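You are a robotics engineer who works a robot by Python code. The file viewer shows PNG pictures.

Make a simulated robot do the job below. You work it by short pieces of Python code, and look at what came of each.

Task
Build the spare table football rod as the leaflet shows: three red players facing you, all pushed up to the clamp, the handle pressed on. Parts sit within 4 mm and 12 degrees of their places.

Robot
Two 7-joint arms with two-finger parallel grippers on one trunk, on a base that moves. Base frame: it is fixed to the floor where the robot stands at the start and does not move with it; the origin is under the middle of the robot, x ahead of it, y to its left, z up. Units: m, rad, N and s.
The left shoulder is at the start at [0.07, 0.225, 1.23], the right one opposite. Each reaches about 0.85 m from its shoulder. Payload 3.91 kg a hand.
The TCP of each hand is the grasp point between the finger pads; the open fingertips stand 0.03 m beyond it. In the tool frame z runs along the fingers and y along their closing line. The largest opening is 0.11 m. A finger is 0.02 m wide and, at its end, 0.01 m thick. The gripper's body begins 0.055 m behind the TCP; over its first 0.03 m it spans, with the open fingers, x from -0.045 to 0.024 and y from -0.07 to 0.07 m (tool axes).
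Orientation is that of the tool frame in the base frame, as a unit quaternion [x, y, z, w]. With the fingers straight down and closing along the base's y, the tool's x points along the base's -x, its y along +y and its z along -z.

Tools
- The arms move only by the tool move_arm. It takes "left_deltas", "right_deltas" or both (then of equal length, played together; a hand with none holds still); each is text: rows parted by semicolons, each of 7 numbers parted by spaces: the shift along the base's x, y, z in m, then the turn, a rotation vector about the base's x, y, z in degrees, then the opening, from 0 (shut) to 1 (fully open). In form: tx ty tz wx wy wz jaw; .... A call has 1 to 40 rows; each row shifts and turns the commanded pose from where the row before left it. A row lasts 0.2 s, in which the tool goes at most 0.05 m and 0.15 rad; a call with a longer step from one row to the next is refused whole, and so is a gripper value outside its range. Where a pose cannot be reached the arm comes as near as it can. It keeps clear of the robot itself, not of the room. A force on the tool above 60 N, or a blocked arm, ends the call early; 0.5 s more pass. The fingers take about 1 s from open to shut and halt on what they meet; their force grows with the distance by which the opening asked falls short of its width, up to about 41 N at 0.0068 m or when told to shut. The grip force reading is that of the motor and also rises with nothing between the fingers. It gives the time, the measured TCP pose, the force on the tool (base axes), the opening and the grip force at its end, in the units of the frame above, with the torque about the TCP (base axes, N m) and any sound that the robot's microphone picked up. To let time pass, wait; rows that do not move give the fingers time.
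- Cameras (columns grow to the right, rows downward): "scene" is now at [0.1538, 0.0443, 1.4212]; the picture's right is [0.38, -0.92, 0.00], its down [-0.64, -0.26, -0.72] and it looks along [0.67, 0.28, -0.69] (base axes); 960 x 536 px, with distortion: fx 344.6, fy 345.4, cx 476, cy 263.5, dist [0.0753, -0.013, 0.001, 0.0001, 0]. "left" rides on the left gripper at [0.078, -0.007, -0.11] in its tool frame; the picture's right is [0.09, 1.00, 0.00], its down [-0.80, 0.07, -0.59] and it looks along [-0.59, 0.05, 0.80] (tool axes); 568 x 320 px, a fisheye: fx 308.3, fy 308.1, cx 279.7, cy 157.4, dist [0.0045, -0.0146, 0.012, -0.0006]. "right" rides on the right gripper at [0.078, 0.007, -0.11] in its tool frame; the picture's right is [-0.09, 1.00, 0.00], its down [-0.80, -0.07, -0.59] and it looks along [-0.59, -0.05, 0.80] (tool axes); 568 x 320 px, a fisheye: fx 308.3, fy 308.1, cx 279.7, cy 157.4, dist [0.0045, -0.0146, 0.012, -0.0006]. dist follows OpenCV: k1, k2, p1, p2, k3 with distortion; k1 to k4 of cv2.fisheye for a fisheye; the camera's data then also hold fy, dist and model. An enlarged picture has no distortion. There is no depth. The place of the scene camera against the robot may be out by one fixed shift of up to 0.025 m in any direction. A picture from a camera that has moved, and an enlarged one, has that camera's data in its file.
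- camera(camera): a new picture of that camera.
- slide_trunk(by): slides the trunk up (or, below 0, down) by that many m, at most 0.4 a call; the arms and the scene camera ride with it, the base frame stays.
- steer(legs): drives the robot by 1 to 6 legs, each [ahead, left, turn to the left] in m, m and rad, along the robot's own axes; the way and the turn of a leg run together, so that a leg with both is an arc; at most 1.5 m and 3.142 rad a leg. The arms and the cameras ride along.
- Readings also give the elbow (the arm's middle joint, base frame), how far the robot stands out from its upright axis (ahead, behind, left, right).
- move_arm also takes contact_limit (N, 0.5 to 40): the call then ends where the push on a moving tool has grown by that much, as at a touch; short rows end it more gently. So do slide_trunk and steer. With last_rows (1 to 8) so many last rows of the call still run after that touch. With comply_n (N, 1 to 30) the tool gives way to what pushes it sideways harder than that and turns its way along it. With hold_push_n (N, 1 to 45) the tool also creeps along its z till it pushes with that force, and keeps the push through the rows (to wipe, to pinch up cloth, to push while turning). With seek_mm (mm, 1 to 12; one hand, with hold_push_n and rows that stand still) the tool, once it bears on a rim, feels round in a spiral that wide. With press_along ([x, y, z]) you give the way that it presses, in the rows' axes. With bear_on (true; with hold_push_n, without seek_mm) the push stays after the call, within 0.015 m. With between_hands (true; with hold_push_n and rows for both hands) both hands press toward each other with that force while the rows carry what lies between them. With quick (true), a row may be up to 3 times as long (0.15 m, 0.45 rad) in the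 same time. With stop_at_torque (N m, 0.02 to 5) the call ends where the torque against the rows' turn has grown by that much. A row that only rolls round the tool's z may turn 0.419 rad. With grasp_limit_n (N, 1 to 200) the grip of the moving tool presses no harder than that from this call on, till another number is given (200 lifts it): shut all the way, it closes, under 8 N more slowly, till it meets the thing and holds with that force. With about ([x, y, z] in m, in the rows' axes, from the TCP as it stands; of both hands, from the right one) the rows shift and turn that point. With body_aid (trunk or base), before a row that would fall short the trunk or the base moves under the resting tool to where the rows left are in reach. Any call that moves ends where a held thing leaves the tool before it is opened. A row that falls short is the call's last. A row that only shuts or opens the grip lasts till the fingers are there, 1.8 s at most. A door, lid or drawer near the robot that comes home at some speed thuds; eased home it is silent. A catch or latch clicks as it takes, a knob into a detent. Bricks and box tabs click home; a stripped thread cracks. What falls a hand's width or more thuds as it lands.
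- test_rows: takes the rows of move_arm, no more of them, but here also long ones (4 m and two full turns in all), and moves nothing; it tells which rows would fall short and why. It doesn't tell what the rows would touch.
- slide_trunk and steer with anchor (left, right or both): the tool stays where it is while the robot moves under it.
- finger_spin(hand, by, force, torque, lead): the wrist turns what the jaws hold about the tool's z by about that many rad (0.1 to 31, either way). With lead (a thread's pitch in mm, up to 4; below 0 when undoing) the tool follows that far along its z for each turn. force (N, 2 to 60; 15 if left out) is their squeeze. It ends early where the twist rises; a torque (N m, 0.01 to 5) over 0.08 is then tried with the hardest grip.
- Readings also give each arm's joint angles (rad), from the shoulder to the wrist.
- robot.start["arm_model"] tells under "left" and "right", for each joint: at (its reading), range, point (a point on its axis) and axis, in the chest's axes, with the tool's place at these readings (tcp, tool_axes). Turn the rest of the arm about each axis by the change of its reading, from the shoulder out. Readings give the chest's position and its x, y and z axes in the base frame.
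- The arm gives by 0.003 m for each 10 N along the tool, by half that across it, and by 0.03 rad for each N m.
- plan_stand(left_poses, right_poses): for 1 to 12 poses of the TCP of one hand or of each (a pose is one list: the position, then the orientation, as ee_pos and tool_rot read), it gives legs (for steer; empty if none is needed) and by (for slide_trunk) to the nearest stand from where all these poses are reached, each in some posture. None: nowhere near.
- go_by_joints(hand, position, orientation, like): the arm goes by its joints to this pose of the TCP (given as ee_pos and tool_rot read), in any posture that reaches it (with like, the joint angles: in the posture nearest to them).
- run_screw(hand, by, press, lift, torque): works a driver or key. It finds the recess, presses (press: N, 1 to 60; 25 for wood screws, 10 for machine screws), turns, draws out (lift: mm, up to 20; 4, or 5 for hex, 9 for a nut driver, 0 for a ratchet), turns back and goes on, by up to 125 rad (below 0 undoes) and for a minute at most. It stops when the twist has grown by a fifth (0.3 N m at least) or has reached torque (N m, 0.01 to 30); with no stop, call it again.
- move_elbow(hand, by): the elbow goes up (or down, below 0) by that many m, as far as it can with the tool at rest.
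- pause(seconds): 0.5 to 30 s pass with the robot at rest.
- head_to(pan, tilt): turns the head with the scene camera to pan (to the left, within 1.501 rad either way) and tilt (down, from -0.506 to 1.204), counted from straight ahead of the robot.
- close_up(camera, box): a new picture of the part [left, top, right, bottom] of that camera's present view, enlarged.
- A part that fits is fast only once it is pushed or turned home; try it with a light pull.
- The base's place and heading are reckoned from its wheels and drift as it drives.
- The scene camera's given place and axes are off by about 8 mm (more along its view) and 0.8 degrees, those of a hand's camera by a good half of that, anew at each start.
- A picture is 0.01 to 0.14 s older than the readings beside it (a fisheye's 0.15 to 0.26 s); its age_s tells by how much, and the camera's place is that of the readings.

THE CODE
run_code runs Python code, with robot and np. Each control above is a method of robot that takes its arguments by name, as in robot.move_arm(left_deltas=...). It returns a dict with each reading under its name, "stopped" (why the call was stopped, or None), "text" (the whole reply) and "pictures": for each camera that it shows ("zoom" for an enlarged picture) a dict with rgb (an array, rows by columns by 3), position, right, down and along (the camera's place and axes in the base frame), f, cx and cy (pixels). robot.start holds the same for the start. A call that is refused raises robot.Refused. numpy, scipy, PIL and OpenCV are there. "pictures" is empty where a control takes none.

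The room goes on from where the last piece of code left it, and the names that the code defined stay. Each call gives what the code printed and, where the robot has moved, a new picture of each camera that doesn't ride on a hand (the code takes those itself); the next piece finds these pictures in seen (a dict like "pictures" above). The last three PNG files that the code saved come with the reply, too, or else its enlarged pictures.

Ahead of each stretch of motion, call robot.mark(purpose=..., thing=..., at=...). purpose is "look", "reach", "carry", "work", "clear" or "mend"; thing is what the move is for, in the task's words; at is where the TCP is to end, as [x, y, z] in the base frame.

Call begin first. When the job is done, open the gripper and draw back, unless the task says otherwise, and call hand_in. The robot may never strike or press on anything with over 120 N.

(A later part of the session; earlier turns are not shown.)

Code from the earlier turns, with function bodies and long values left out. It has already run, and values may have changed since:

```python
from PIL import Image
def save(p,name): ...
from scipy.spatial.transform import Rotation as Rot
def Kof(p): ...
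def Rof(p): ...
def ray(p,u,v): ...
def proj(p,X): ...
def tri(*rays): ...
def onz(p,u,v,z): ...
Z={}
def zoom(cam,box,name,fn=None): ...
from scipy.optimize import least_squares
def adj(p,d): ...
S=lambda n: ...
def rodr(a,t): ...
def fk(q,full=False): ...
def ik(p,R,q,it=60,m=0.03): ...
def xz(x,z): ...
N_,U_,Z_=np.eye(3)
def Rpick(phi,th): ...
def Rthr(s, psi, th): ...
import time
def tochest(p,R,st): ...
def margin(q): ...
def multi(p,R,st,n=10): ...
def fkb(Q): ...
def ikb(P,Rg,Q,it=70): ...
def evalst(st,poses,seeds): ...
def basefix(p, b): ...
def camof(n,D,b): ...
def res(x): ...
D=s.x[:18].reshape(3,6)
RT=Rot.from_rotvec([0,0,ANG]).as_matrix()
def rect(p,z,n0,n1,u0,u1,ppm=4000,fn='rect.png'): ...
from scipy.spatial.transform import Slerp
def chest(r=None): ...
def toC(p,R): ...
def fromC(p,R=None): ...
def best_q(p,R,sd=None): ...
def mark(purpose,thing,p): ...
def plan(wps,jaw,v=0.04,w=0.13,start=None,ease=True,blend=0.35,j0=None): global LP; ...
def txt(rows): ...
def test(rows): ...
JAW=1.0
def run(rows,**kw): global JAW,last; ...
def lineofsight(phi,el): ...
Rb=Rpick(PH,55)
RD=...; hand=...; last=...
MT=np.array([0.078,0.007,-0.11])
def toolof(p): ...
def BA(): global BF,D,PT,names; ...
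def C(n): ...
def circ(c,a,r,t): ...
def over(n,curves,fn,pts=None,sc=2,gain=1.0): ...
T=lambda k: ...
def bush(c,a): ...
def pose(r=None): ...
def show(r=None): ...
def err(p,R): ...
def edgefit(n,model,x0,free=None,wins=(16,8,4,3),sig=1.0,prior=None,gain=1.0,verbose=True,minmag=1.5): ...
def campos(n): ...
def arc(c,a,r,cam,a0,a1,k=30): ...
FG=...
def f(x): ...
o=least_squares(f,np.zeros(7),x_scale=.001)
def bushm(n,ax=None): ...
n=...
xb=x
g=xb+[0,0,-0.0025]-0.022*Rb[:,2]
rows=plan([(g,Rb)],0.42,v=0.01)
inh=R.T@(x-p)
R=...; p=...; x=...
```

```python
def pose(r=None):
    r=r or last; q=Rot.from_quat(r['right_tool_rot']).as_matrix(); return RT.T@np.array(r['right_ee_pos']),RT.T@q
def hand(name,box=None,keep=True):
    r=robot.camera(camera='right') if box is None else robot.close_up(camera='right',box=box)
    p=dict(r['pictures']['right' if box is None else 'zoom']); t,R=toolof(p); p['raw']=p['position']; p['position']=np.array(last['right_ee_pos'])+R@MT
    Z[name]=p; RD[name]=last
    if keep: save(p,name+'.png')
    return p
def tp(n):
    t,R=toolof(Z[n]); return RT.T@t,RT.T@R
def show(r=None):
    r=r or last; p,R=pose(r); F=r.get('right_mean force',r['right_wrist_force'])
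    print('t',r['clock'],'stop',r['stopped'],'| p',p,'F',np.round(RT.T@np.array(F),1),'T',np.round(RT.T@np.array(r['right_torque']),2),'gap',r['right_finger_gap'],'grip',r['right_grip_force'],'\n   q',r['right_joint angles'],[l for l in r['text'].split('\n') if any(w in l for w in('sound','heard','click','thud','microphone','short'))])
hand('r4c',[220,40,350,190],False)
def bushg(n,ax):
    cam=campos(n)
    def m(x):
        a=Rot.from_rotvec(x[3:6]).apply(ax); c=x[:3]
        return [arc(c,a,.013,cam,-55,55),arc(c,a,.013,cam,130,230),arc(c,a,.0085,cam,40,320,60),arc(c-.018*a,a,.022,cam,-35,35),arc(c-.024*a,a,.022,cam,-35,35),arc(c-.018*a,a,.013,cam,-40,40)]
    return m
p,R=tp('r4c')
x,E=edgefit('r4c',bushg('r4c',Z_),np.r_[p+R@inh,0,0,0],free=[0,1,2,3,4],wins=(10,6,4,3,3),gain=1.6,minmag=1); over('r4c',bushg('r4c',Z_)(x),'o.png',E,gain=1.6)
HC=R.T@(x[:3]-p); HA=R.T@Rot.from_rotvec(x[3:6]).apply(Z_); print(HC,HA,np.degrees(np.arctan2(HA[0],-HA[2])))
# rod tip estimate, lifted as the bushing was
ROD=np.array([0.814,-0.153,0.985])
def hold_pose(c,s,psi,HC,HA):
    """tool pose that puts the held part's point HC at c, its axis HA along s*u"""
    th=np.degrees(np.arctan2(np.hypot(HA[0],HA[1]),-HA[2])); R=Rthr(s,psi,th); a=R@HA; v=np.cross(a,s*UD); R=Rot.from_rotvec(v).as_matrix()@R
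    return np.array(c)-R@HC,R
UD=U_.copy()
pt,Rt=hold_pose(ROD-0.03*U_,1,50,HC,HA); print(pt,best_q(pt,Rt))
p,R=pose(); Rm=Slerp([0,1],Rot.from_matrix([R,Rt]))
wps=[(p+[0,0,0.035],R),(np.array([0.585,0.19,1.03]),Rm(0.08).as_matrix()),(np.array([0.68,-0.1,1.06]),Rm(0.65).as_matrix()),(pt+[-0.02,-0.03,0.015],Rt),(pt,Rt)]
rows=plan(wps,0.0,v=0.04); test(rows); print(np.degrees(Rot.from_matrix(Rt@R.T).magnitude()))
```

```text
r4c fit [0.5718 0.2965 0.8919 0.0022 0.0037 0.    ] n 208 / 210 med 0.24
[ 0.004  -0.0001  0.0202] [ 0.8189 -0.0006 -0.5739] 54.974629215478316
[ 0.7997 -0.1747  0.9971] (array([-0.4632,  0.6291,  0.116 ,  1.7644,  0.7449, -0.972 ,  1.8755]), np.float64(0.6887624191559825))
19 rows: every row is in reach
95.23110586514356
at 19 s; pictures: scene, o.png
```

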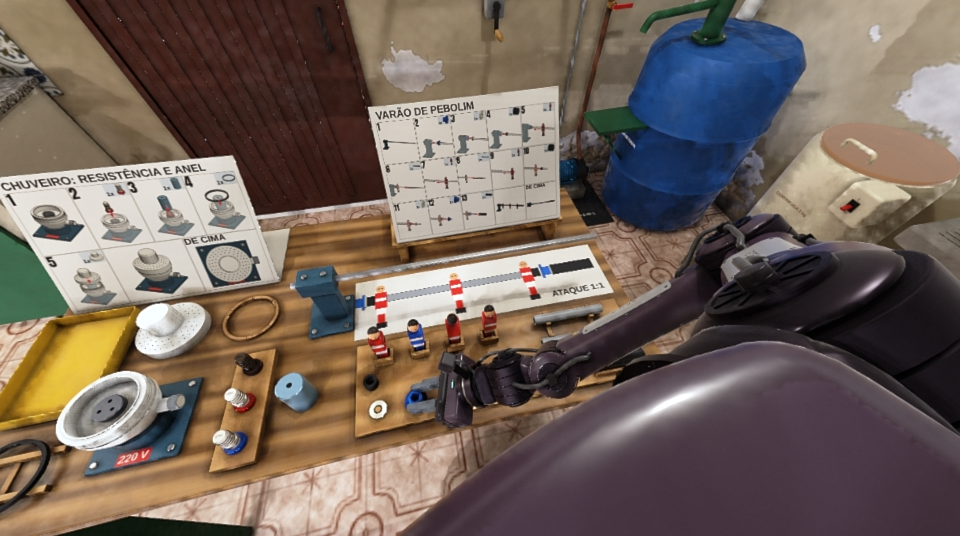

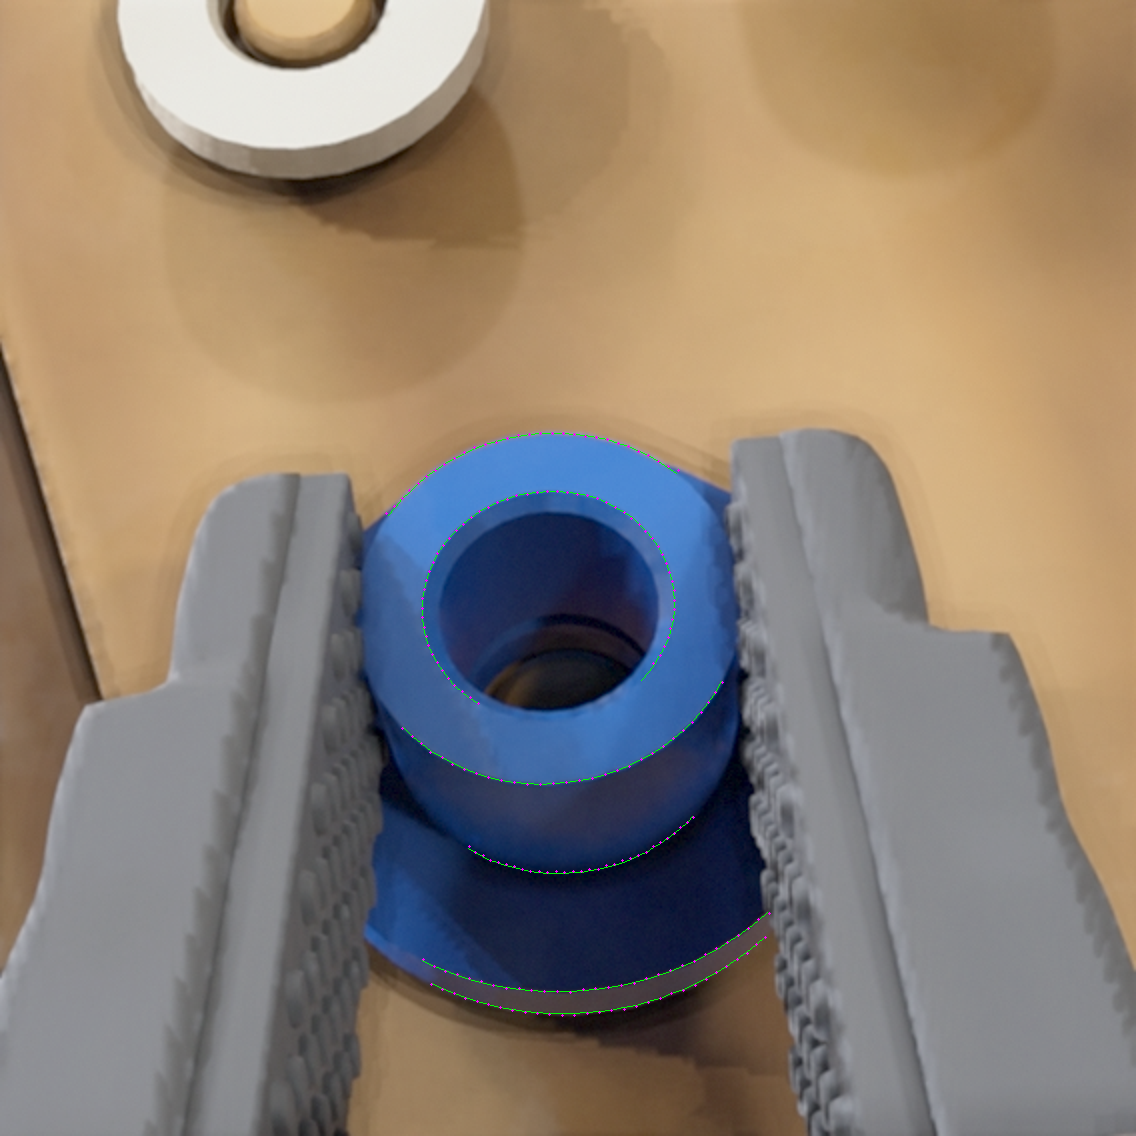

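```python
zoom('scene',[385,330,585,445],'s4a')
def boxpts(x,y,z,d=0.008):
    g=[np.linspace(a,b,max(2,int((b-a)/d)+1)) for a,b in(x,y,z)]; P=np.array(np.meshgrid(*g)).reshape(3,-1).T
    m=np.zeros(len(P),bool)
    for i,(a,b) in enumerate((x,y,z)): m|=np.isclose(P[:,i],a)|np.isclose(P[:,i],b)
    return P[m]
tt=np.linspace(0,2*np.pi,24)
HB={'body':boxpts((-.045,.024),(-.07,.07),(-.085,-.055)),'back':boxpts((-.045,.03),(-.06,.06),(-.115,-.085)),
    'wrist':np.array([[.048*np.cos(a),.048*np.sin(a),z] for a in tt for z in np.arange(-.23,-.115,.012)]),'cam':boxpts((.055,.1),(-.02,.03),(-.135,-.095))}
def fingers(gap): return np.vstack([boxpts((-.01,.01),(gap/2,gap/2+.011),(-.055,.03),.005),boxpts((-.01,.01),(-gap/2-.011,-gap/2),(-.055,.03),.005)])
def dbox(P,lo,hi):
    d=np.maximum(np.array(lo)-P,P-np.array(hi)); return np.linalg.norm(np.maximum(d,0),axis=1)+np.minimum(d.max(1),0)
def dcyl(P,n,z,u0,u1,r):
    a=np.hypot(P[:,0]-n,P[:,2]-z)-r; b=np.maximum(u0-P[:,1],P[:,1]-u1); return np.hypot(np.maximum(a,0),np.maximum(b,0))+np.minimum(np.maximum(a,b),0)
def boxo(lo,hi): return lambda P:dbox(P,lo,hi)
def upo(n,u,r,z): return boxo([n-r,u-r,0.85],[n+r,u+r,z])
OBS={'table':boxo([.512,-.235,.7],[1.08,1.1,.851]),'board':boxo([.535,-.19,.8],[.72,.416,.859]),'rod':lambda P:dcyl(P,ROD[0],ROD[2],ROD[1],.43,.007),
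 'clamp':boxo([.79,.426,.85],[.84,.50,1.012]),'leaf':boxo([.93,-.2,.85],[1.08,.33,1.3]),
 'p1':upo(.678,.356,.015,.982),'pB':upo(.678,.281,.015,.982),'p2':upo(.678,.206,.015,.982),'p3':upo(.678,.131,.015,.982),
 'sock':boxo([.656,.11,.85],[.70,.376,.88]),'w1':upo(.572,.37,.016,.87),'w2':upo(.572,.153,.016,.87),'k1':upo(.627,.383,.014,.879),'k2':upo(.623,.096,.014,.879),
 'b2':upo(.572,.009,.022,.891),'pegs':boxo([.562,.07,.85],[.582,.38,.87]),'tA':boxo([.675,-.138,.85],[.703,.023,.889]),'tB':boxo([.617,-.138,.85],[.646,.023,.889]),'h':boxo([.55,-.178,.85],[.595,-.062,.893]),
 'blue':upo(.60,.53,.03,.93)}
def clear(gap=0.03,held=None,skip=(),top=6,LPx=None):
    Pn,Rn=LPx or LP; H=dict(HB); H['fing']=fingers(gap)
    if held is not None: H['held']=held
    out={}
    for i in range(len(Pn)):
        for a in(0,.5) if i<len(Pn)-1 else (0,):
            p=Pn[i] if a==0 else (Pn[i]+Pn[i+1])/2; R=Rn[i] if a==0 else Rot.from_matrix(Rn[i:i+2]).mean().as_matrix()
            for h,X in H.items():
                W=p+X@R.T
                for k,f in OBS.items():
                    if k in skip or (h,k) in skip: continue
                    d=f(W).min()
                    if d<out.get((h,k),(9,))[0]: out[(h,k)]=(d,i+a)
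    print('clearance:',', '.join('%s/%s %.0f@%g'%(k[0],k[1],v[0]*1e3,v[1]) for k,v in sorted(out.items(),key=lambda kv:kv[1][0])[:top]))
held=np.vstack([circ(HC,HA,.013,tt),circ(HC-.024*HA,HA,.022,tt)])
clear(0.026,held,skip=('pegs',),top=10)
p,R=pose()
def bx(x,y,z): 
    c=[[x[0],y[0]],[x[1],y[0]],[x[1],y[1]],[x[0],y[1]],[x[0],y[0]]]
    return [p+np.array([[a,b,zz] for a,b in c])@R.T for zz in z]
over('s4a',bx((-.045,.024),(-.07,.07),(-.085,-.055))+bx((.055,.1),(-.02,.03),(-.135,-.095))+bx((-.01,.01),(.013,.023),(-.055,.03)),'o.png',sc=1,gain=1.6)
```

```text
clearance: held/board 9@0, fing/board 16@0, held/table 17@0, fing/rod 18@19, fing/table 24@0, held/p3 28@7, held/rod 31@19, cam/rod 32@19, body/p2 35@1.5, held/w1 36@0
at 19 s; pictures: s4a.png, o.png
```

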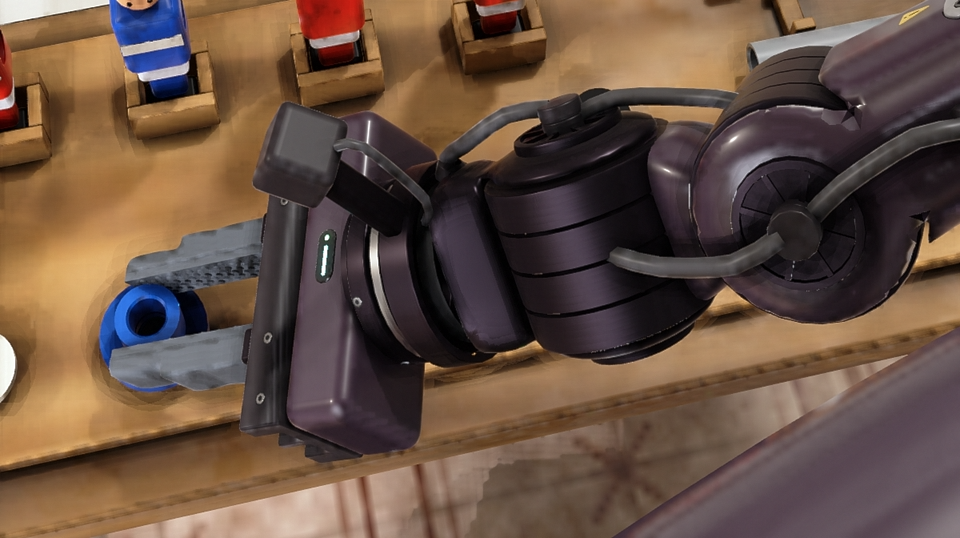

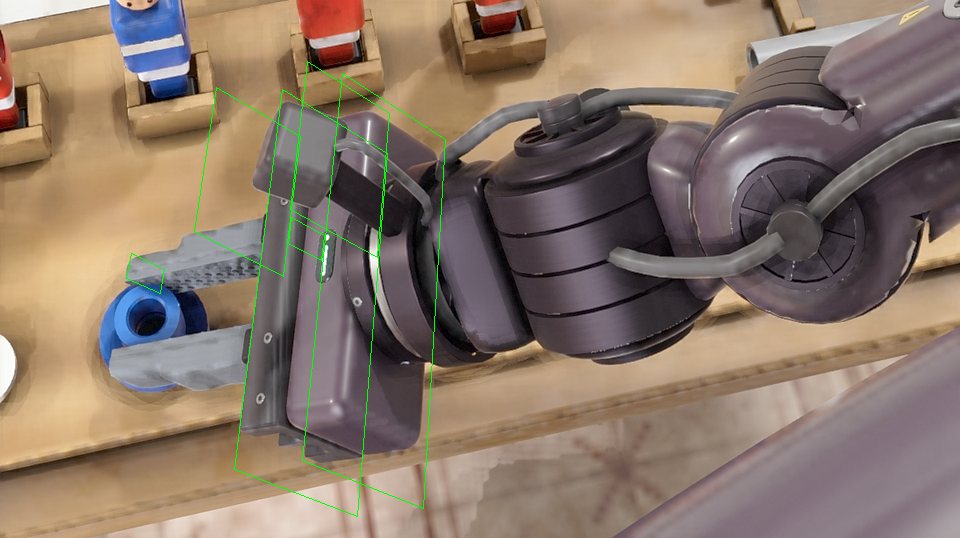

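```python
def run(rows,**kw):
    global last,JAW
    r=robot.move_arm(right_deltas=txt(rows),**kw); last=r; JAW=float(rows[-1][6]); show(r); time.sleep(0.45); return r
mark('carry','first blue bushing',pt); run(rows); err(pt,Rt)
hand('r5'); hand('r5a',[195,0,375,180]); zoom('scene',[540,200,660,290],'s5a')
```

```text
t 22.8 stop None | p [ 0.7989 -0.1743  0.9972] F [ 0.4 -0.1  0.2] T [-0.02 -0.03  0.01] gap 0.0253 grip 24.4 
   q [0.438, 1.543, -1.253, 1.813, -0.311, -1.171, -2.557] []
   miss mm [-0.74  0.38  0.06] deg [ 0.   -0.07  0.32]
at 23 s; pictures: scene, r5.png, r5a.png, s5a.png
```

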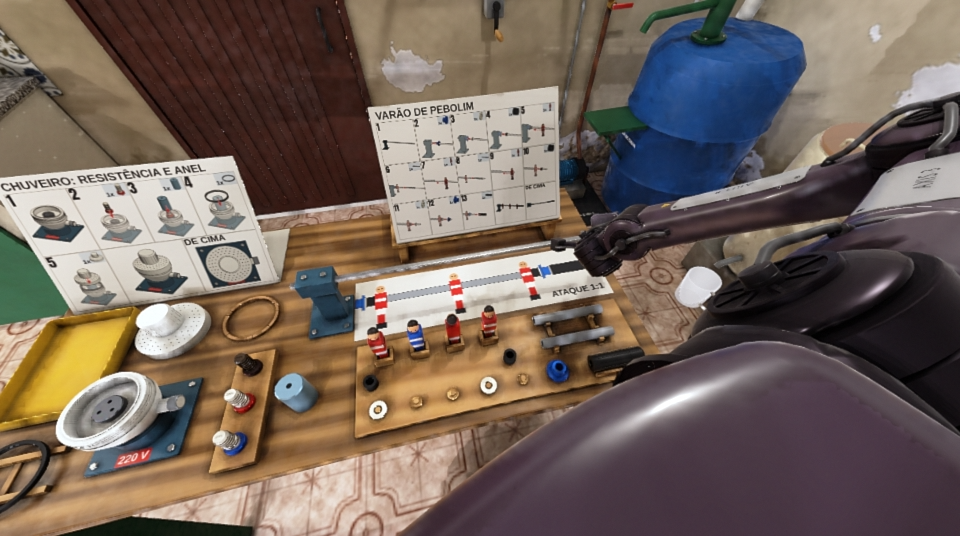

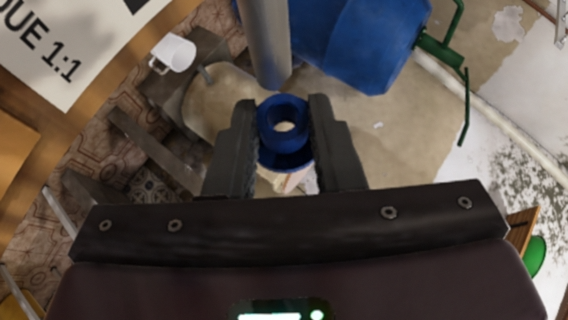

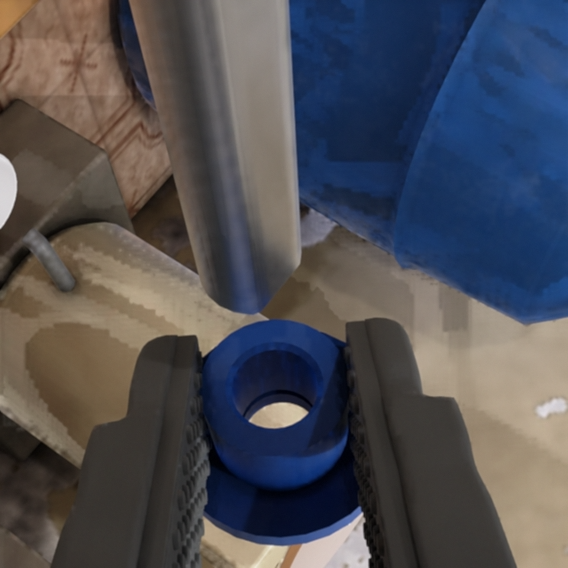

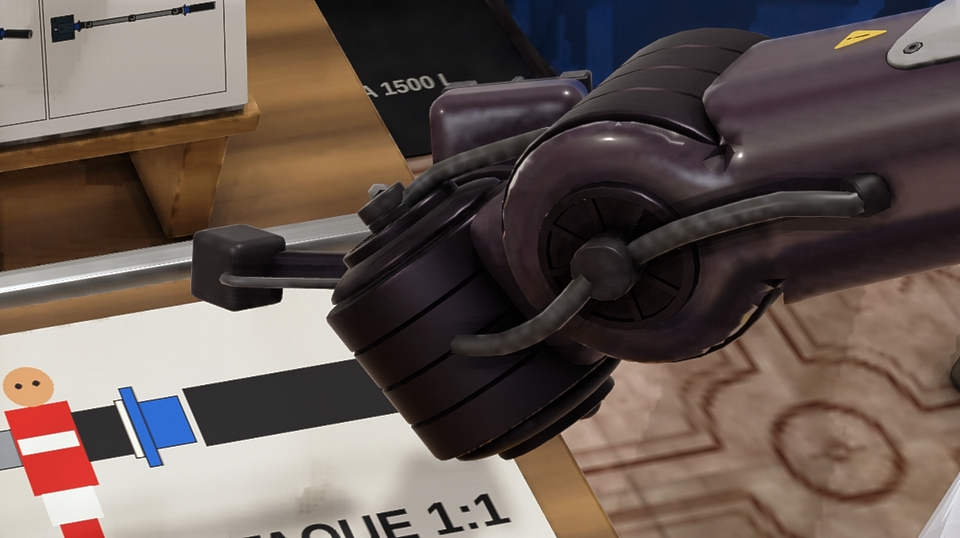

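```python
def sil(cam,c,d,r,s0,s1,k=30,r1=None):
    d=np.array(d,float)/np.linalg.norm(d); v=cam-c; v=v-d*(v@d); L=np.linalg.norm(v); e1=v/L; e2=np.cross(d,e1); s=np.linspace(s0,s1,k); out=[]
    for sg in(1,-1):
        o=r*(r/L*e1+sg*np.sqrt(1-(r/L)**2)*e2); out.append(c+np.outer(s,d)+o)
    return out
def rodm(n,s0,s1,tip=False):
    cam=campos(n)
    def m(x):
        d=np.array([x[4],1,x[5]]); L=sil(cam,x[:3],d,x[3],s0,s1)
        if tip: L.append(arc(x[:3],d,x[6],cam,130,230,20))
        return L
    return m
for n,s0,s1 in(('s0f',.01,.2),('s1d',.3,.57),('s1f',.01,.35),('s5a',.12,.18)):
    x,E=edgefit(n,rodm(n,s0,s1),np.r_[T('rodE'),.007,0.002,-.005],free=[0,3,4],wins=(8,5,3,3)); print('  r',x[3]*1e3)
n='r5a'
x,E=edgefit(n,rodm(n,.012,.065,True),np.r_[ROD,.007,0,0,.004],free=[0,1,2],wins=(40,25,12,6,4),gain=1.5)
x,E=edgefit(n,rodm(n,.012,.065,True),x,free=[0,1,2,4,5,6],wins=(6,4,3),gain=1.5); xr=x
p,R=tp(n); xh,E2=edgefit(n,bushg(n,R@HA),np.r_[p+R@HC,0,0,0],wins=(4,3),gain=1.8,minmag=1,prior=np.array([1,1,1,1,.01,1])); print(R.T@(xh[:3]-p))
over(n,rodm(n,.012,.065,True)(xr)+bushg(n,R@HA)(xh),'o.png',np.vstack([E,E2]),gain=1.5)
```

```text
s0f fit [ 0.8142 -0.1523  0.9809  0.0069  0.0024 -0.005 ] n 56 / 60 med 0.25
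  r 6.8674399555217684
s1d fit [ 0.8152 -0.1523  0.9809  0.0071 -0.0001 -0.005 ] n 53 / 60 med 0.26
  r 7.052531818692087
s1f fit [ 0.8157 -0.1523  0.9809  0.0069 -0.001  -0.005 ] n 60 / 60 med 0.24
  r 6.870839707777725
s5a fit [ 0.8155 -0.1523  0.9809  0.0068 -0.0003 -0.005 ] n 60 / 60 med 0.25
  r 6.846842975964995
r5a fit [ 0.8131 -0.1485  0.9839  0.007   0.      0.      0.004 ] n 49 / 80 med 0.25
r5a fit [ 0.8131 -0.1425  0.9838  0.007  -0.0025  0.0043  0.0007] n 38 / 80 med 0.22
r5a fit [ 0.8134 -0.1829  0.9849 -0.0011  0.      0.0021] n 203 / 210 med 0.22
[ 0.0038 -0.0002  0.0205]
at 23 s; pictures: o.png
```

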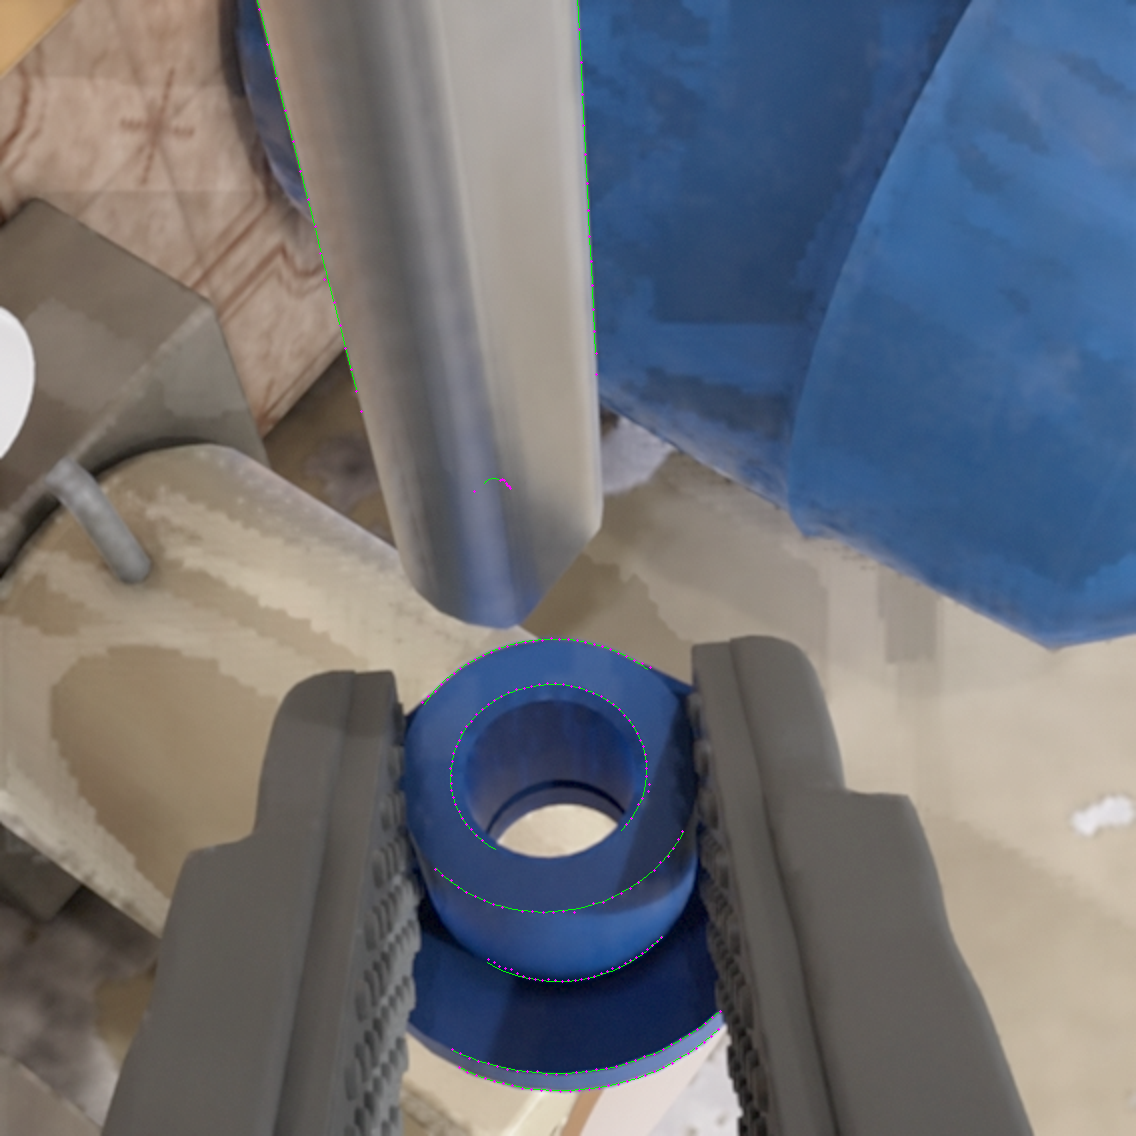

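```python
def rodm(n,s0,s1,tip=False):
    cam=campos(n)
    def m(x):
        d=np.array([x[4],1,x[5]]); L=sil(cam,x[:3],d,x[3],s0,s1)
        if tip: L.append(arc(x[:3]+.004*U_,d,.007,cam,-45,45,20))
        return L
    return m
x,E=edgefit('r5a',rodm('r5a',.008,.05,True),np.r_[.8131,-.155,.9839,.007,0,0],free=[0,1,2],wins=(20,12,6,4),gain=1.5); over('r5a',rodm('r5a',.008,.05,True)(x),'o1.png',E,sc=1)
ROD=x[:3].copy(); p,R=pose(); c=xh[:3]
d=np.array([ROD[0]-c[0],0,ROD[2]-c[2]]); print(d,ROD[1]-c[1])
e=p+d+U_*(ROD[1]-c[1]+0.028)
rows=plan([(p+d+U_*0.012,R),(e,R)],0.0,v=0.006,ease=False,blend=0)
mark('carry','first blue bushing',e); run(rows,contact_limit=8); err(e,R); hand('r6a',[195,0,375,180])
```

```text
r5a fit [ 0.8131 -0.1543  0.9838  0.007   0.      0.    ] n 75 / 80 med 0.26
[-0.0003  0.     -0.001 ] 0.02858201825036577
t 25.5 stop None | p [ 0.7984 -0.1182  0.9973] F [-1.9 -1.   0.1] T [-0.02  0.02 -0.04] gap 0.0253 grip 24.0 
   q [0.45, 1.412, -1.148, 1.827, -0.571, -1.3, -2.417] []
   miss mm [-0.19 -0.46  1.12] deg [-0.05  0.09 -0.05]
at 25 s; pictures: scene, o1.png, r6a.png
```

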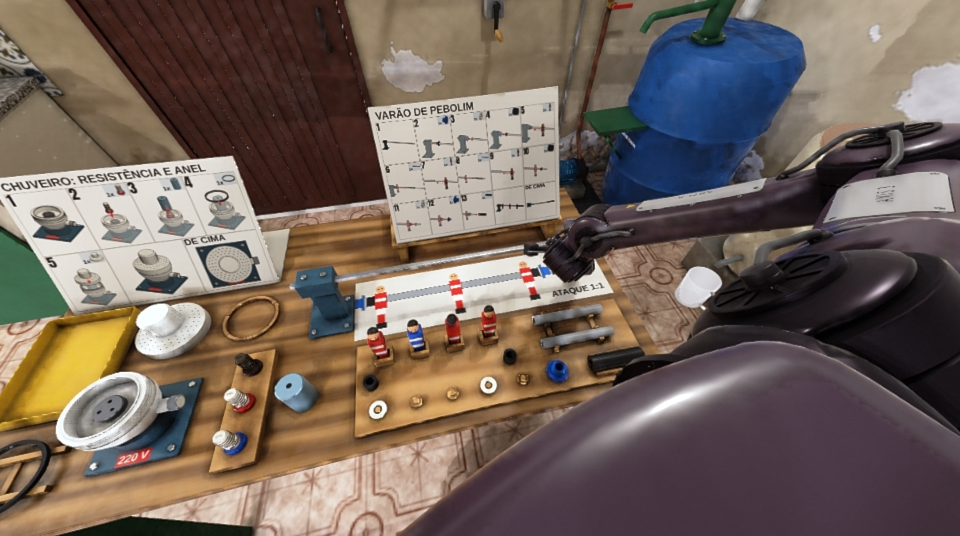

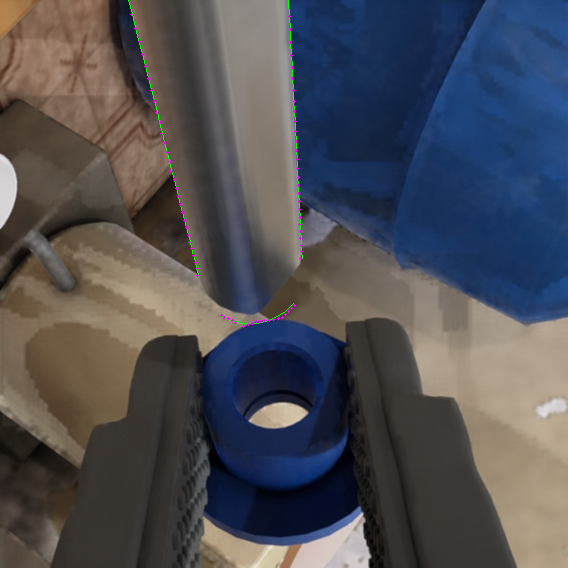

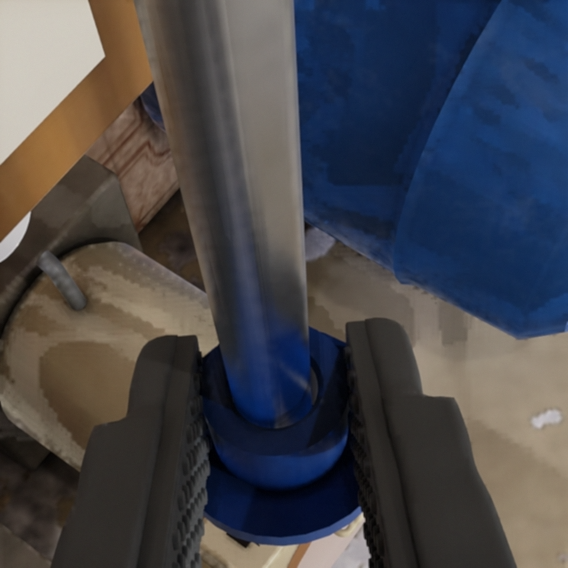

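```python
x,E=edgefit('r6a',rodm('r6a',.035,.08),np.r_[ROD,.007,0,0],free=[0,2],wins=(12,6,4),gain=1.5)
ROD[1]=-0.151
p,R=pose(); c=p+R@HC; print(c)
e=p+np.array([-0.0005,ROD[1]+0.115-c[1],-0.0003])
rows=plan([(e,R)],0.0,v=0.02); clear(0.026,skip=(('fing','rod'),)); test(rows)
mark('carry','first blue bushing',e); run(rows); err(e,R); hand('r7a',[195,0,375,180])
x,E=edgefit('r7a',rodm('r7a',.125,.17),np.r_[ROD,.007,0,0],free=[0,2],wins=(12,6,4),gain=1.5)
```

```text
r6a fit [ 0.8127 -0.1543  0.9843  0.007   0.      0.    ] n 59 / 60 med 0.24
[ 0.8128 -0.1264  0.9852]
clearance: cam/rod 34@0, body/rod 44@0, back/p3 57@7, cam/p3 59@7, wrist/p3 63@7, back/rod 66@0
7 rows: every row is in reach
t 27.4 stop None | p [ 0.7984 -0.0279  0.9968] F [-0.   0.4 -1.1] T [-0.01 -0.01 -0.03] gap 0.0253 grip 24.2 
   q [0.325, 1.086, -0.789, 1.773, -1.025, -1.548, -2.243] []
   miss mm [ 0.48 -0.14 -0.2 ] deg [ 0.14  0.06 -0.05]
r7a fit [ 0.8128 -0.151   0.9841  0.007   0.      0.    ] n 60 / 60 med 0.24
at 27 s; pictures: scene, r7a.png
```

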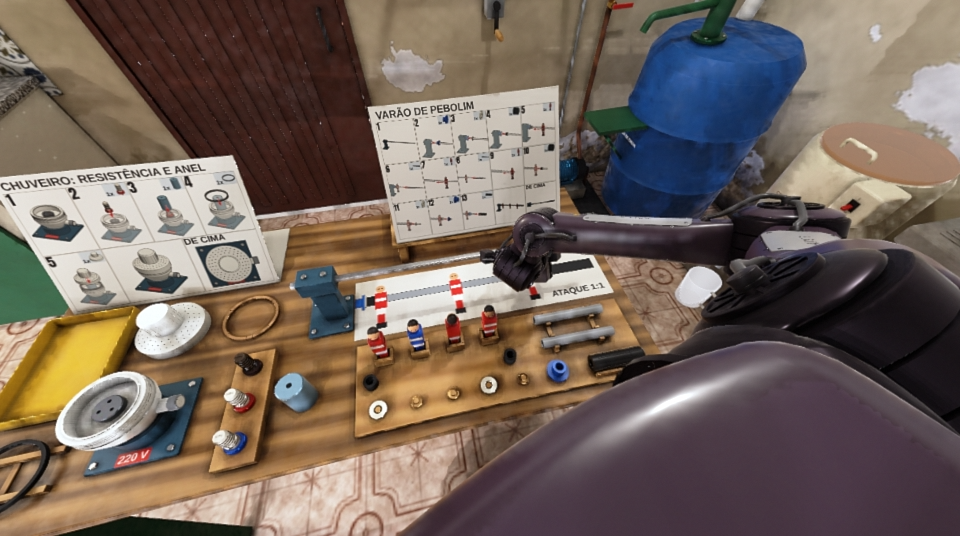

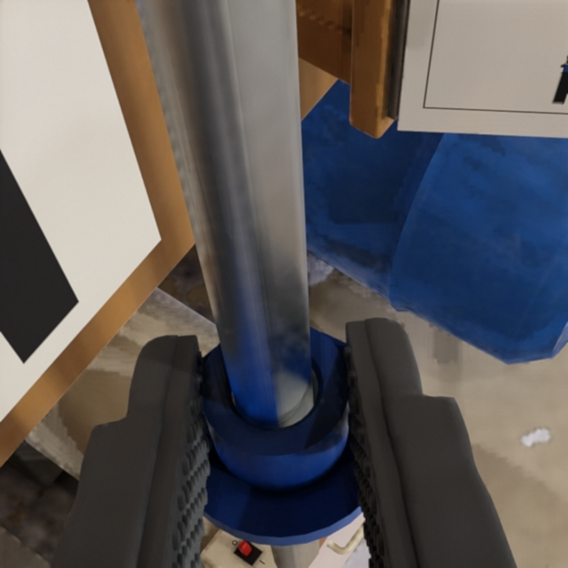

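```python
ROD=np.array([0.8128,-0.151,0.9842])
OBS['b1']=lambda P:dcyl(P,ROD[0],ROD[2],-0.061,-0.054,.022)
OBS['board']=boxo([.535,-.19,.8],[.72,.416,.861]); OBS['table']=boxo([.512,-.235,.7],[1.08,1.1,.853])
for k,u in(('p1',.355),('pB',.28),('p2',.205),('p3',.13)): OBS[k]=upo(.677,u,.015,.984)
W1=np.array([0.5712,0.369,0.872]); PH=62; Rw=Rpick(PH,55); HW=np.array([-.0053,0,.0243])
g=W1-0.002*Z_-Rw@HW; pre=g-0.035*lineofsight(PH,65)
p,R=pose(); Rm=Slerp([0,1],Rot.from_matrix([R,Rw]))
w1=p-0.055*R[:,2]
wps=[(w1,R),(np.array([0.68,0.07,1.075]),Rm(0.4).as_matrix()),(np.array([0.55,0.25,1.02]),Rm(0.92).as_matrix()),(pre,Rw)]
rows=plan(wps,0.44); clear(0.048,top=10); r=test(rows); print(best_q(pre,Rw))
```

```text
clearance: fing/b1 2@0, fing/rod 17@0, fing/pegs 25@18, fing/w1 26@18, cam/rod 33@0, fing/board 34@18, fing/k1 36@18, fing/p3 42@8, fing/table 42@18, body/rod 44@0
18 rows: every row is in reach
(array([ 0.514 ,  0.7893, -1.7226,  1.8851,  0.516 , -0.5184, -2.3735]), np.float64(0.6282109218414844))
at 27 s; pictures: scene
```

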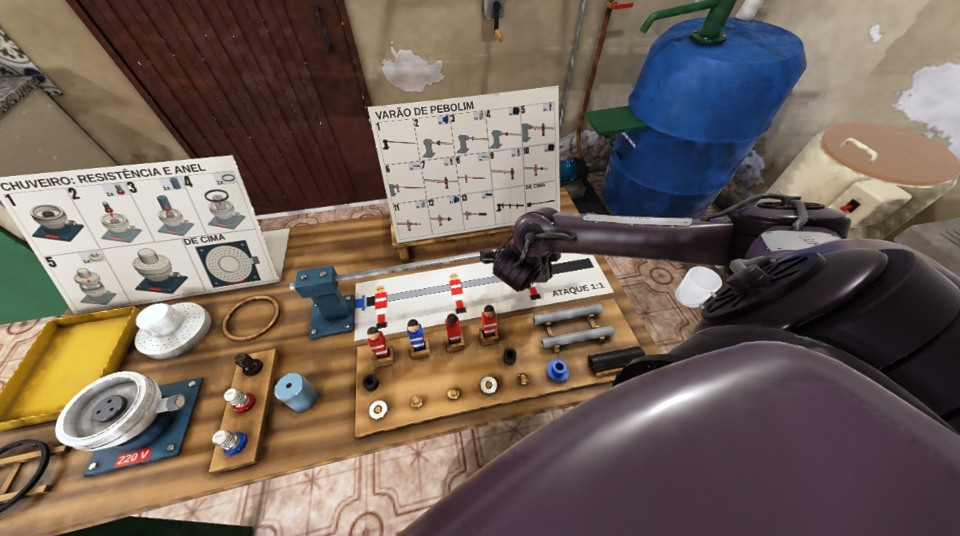

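```python
def grip(j,**kw): return run(np.array([[0,0,0,0,0,0,j]]),**kw)
def release(j):
    global last,JAW
    last=robot.move_arm(right_deltas='0 0 0 0 0 0 %.3f'%j); JAW=j; print('open',last['right_finger_gap'],last['stopped'])
mark('clear','first blue bushing',p); release(0.44)
mark('reach','first washer',g); run(rows); err(pre,Rw)
def washm(n,ax=Z_,held=False):
    cam=campos(n)
    def m(x):
        a=Rot.from_rotvec(x[3:6]).apply(ax); c=x[:3]; r=x[6] if len(x)>6 else .016
        L=[arc(c,a,r,cam,-55,55),arc(c,a,r,cam,125,235),arc(c,a,.0085,cam,30,330,50),arc(c-.004*a,a,r,cam,-50,50)]
        return L if held else L+[arc(c,a,r,cam,75,125,15),arc(c,a,r,cam,-125,-75,15)]
    return m
def bumpm(n,ax=Z_,held=False):
    cam=campos(n)
    def m(x):
        a=Rot.from_rotvec(x[3:6]).apply(ax); c=x[:3]; r=x[6] if len(x)>6 else .0135; h=x[7] if len(x)>7 else .02
        return [arc(c,a,r,cam,-55,55),arc(c,a,r,cam,*((125,235) if held else (90,270)),40),arc(c-h*a,a,r,cam,*((-50,50) if held else (-75,75)),40)]
    return m
hand('r8a',[200,0,400,200])
xw,E=edgefit('r8a',washm('r8a'),np.r_[W1,0,0,0],free=[0,1,2],wins=(24,12,6,4,3))
xk,E2=edgefit('r8a',bumpm('r8a'),np.r_[.627,.382,.881,0,0,0],free=[0,1,2],wins=(24,12,6,4,3))
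over('r8a',washm('r8a')(xw)+bumpm('r8a')(xk),'o.png',np.vstack([E,E2])); hand('r8')
```

```text
open 0.0481 None
t 32.8 stop None | p [0.5582 0.3431 0.9191] F [ 0.4 -0.2  0.1] T [ 0.03 -0.02  0.  ] gap 0.0481 grip 0.0 
   q [-0.229, 0.586, -0.803, 1.908, 0.129, -0.405, -2.84] []
   miss mm [ 1.86  2.1  -0.9 ] deg [ 0.08  0.01 -0.13]
r8a fit [0.5717 0.3689 0.871  0.     0.     0.    ] n 150 / 170 med 0.24
r8a fit [0.6266 0.3822 0.8786 0.     0.     0.    ] n 98 / 110 med 0.23
at 33 s; pictures: scene, r8a.png, o.png, r8.png
```

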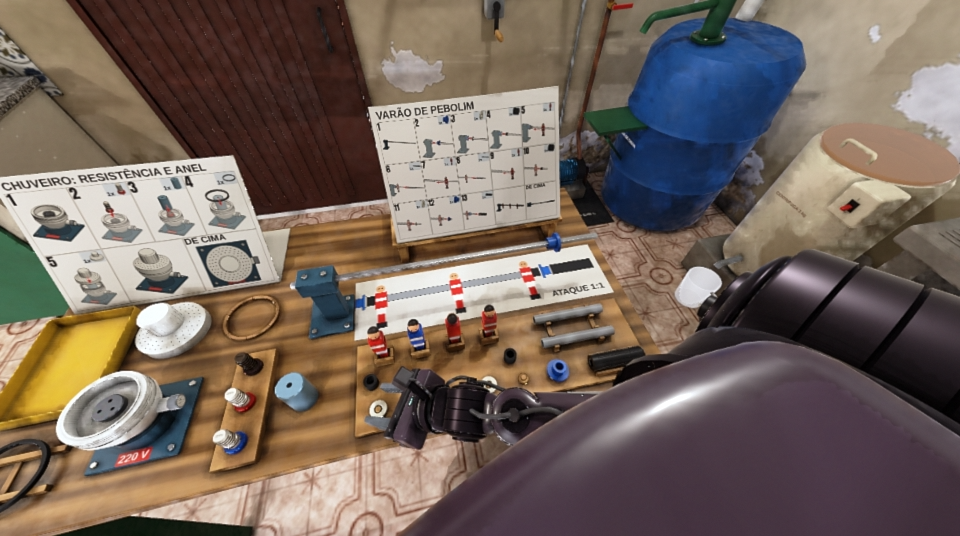

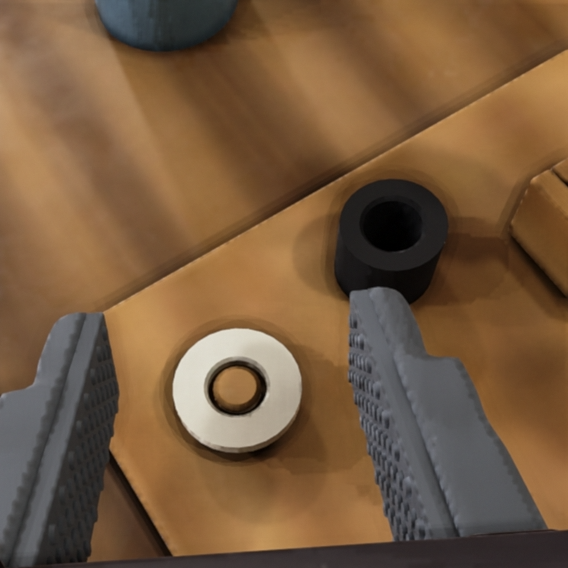

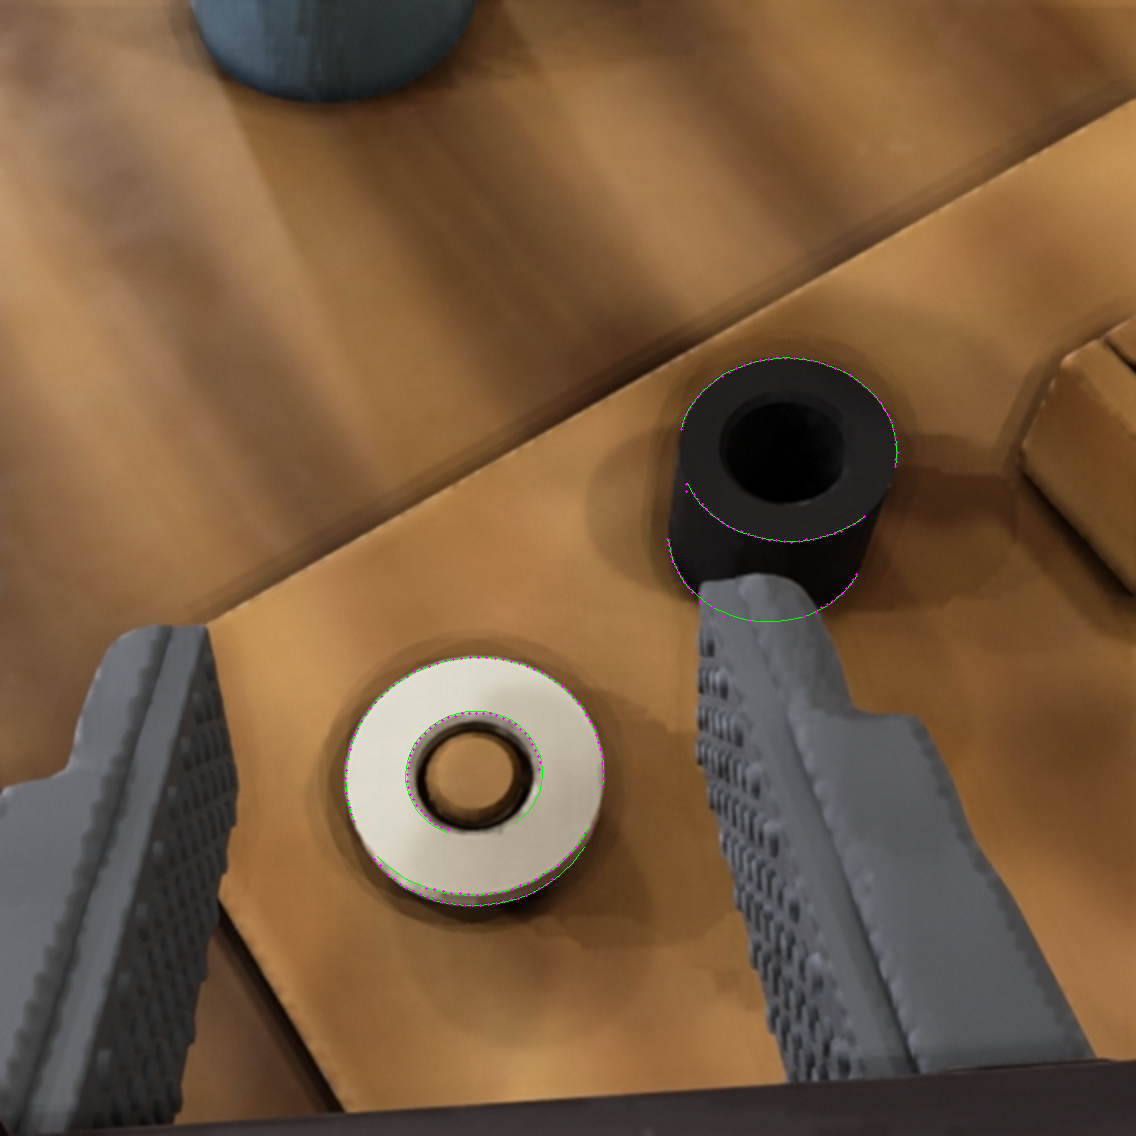

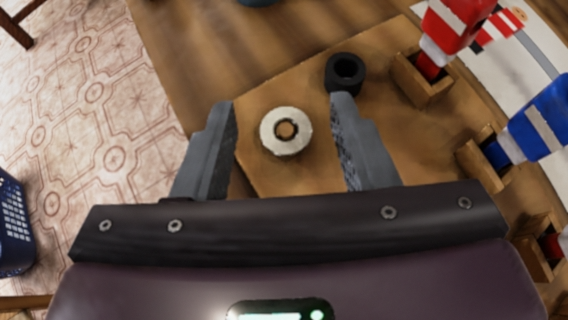

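```python
print(Z['r8a']['raw']-Z['r8a']['position'])
g=xw[:3]-0.002*Z_-Rw@HW
rows=plan([(g,Rw)],0.44,v=0.01); test(rows)
mark('reach','first washer',g); run(rows,contact_limit=5); err(g,Rw)
hand('r9a',[220,40,350,190]); x,E=edgefit('r9a',washm('r9a'),xw,free=[0,1,2],wins=(20,10,6,4,3)); p,R=tp('r9a'); inh=R.T@(x[:3]-0.002*Z_-p); print('in tool',inh,HW)
if last['stopped'] is None and abs(inh[1])<0.0015 and np.linalg.norm((inh-HW)[[0,2]])<0.0015:
    grip(0,grasp_limit_n=25)
    hand('r9b',[220,40,350,190]); x,E=edgefit('r9b',washm('r9b',held=True),x,free=[0,1,2,3,4],wins=(12,6,4,3)); p,R=tp('r9b')
    HC=R.T@(x[:3]-p); HA=R.T@Rot.from_rotvec(x[3:6]).apply(Z_); print(HC,HA,np.degrees(np.arctan2(HA[0],-HA[2]))); over('r9b',washm('r9b',held=True)(x),'o.png',E)
```

```text
[0.0004 0.     0.0001]
5 rows: every row is in reach
t 34.6 stop None | p [0.563  0.3532 0.888 ] F [-0.  -0.7 -0.6] T [-0.   -0.01  0.02] gap 0.0481 grip 0.1 
   q [-0.154, 0.548, -0.876, 1.772, 0.157, -0.342, -2.817] []
   miss mm [-0.77 -0.75  0.72] deg [ 0.08  0.01 -0.13]
r9a fit [0.5722 0.3691 0.87   0.     0.     0.    ] n 168 / 170 med 0.25
in tool [-0.0059  0.0006  0.0265] [-0.0053  0.      0.0243]
at 35 s; pictures: scene, r9a.png
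```

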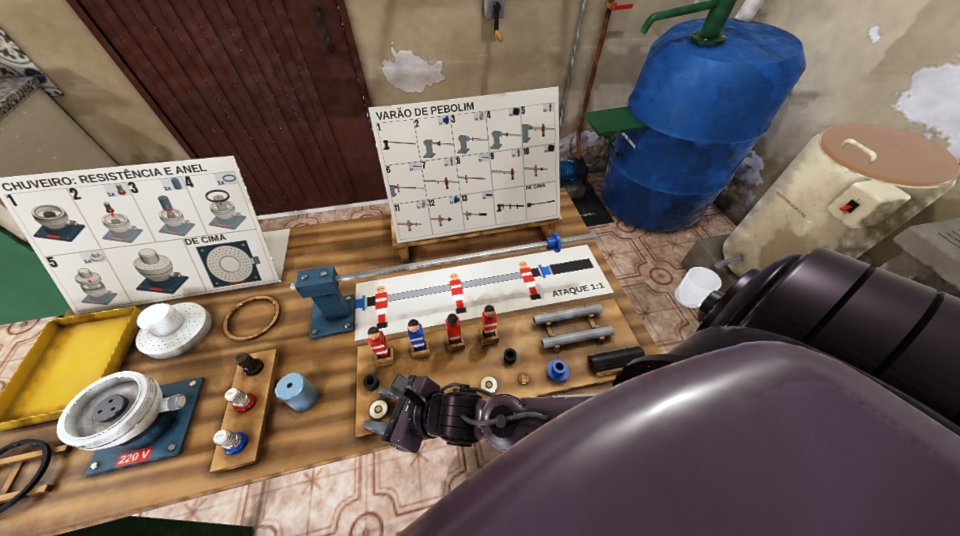

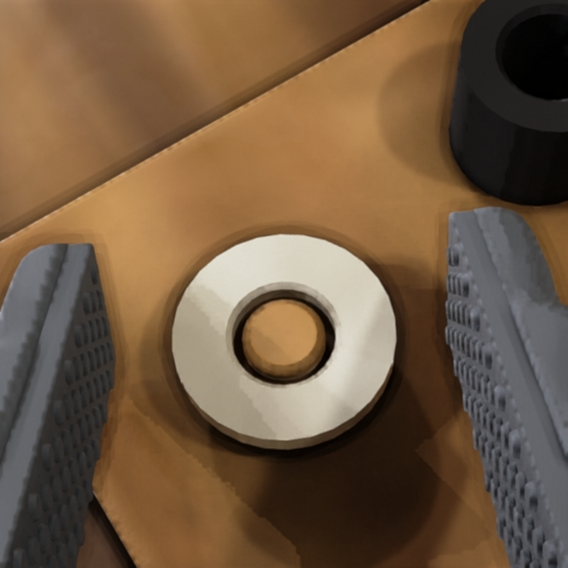

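```python
p,R=tp('r9a'); d=R@(inh-HW); print(d)
rows=np.array([np.r_[RT@d,0,0,0,0.40],[0,0,0,0,0,0,0]])
run(rows,grasp_limit_n=25)
hand('r9b',[220,40,350,190]); x,E=edgefit('r9b',washm('r9b',held=True),x,free=[0,1,2,3,4],wins=(12,6,4,3)); p,R=tp('r9b')
HC=R.T@(x[:3]-p); HA=R.T@Rot.from_rotvec(x[3:6]).apply(Z_); print(HC,HA,np.degrees(np.arctan2(HA[0],-HA[2]))); over('r9b',washm('r9b',held=True)(x),'o.png',E)
```

```text
[ 0.0013  0.001  -0.0017]
t 36.0 stop None | p [0.5632 0.3544 0.8864] F [-0.3 -0.1  0.3] T [ 0.    0.01 -0.02] gap 0.0305 grip 23.1 
   q [-0.147, 0.545, -0.876, 1.763, 0.152, -0.349, -2.815] []
r9b fit [ 0.5711  0.3695  0.8727 -0.0057 -0.0181  0.    ] n 138 / 140 med 0.27
[-0.0013 -0.0001  0.0218] [ 0.8123 -0.021  -0.5828] 54.34295590963974
at 36 s; pictures: scene, r9b.png, o.png
```

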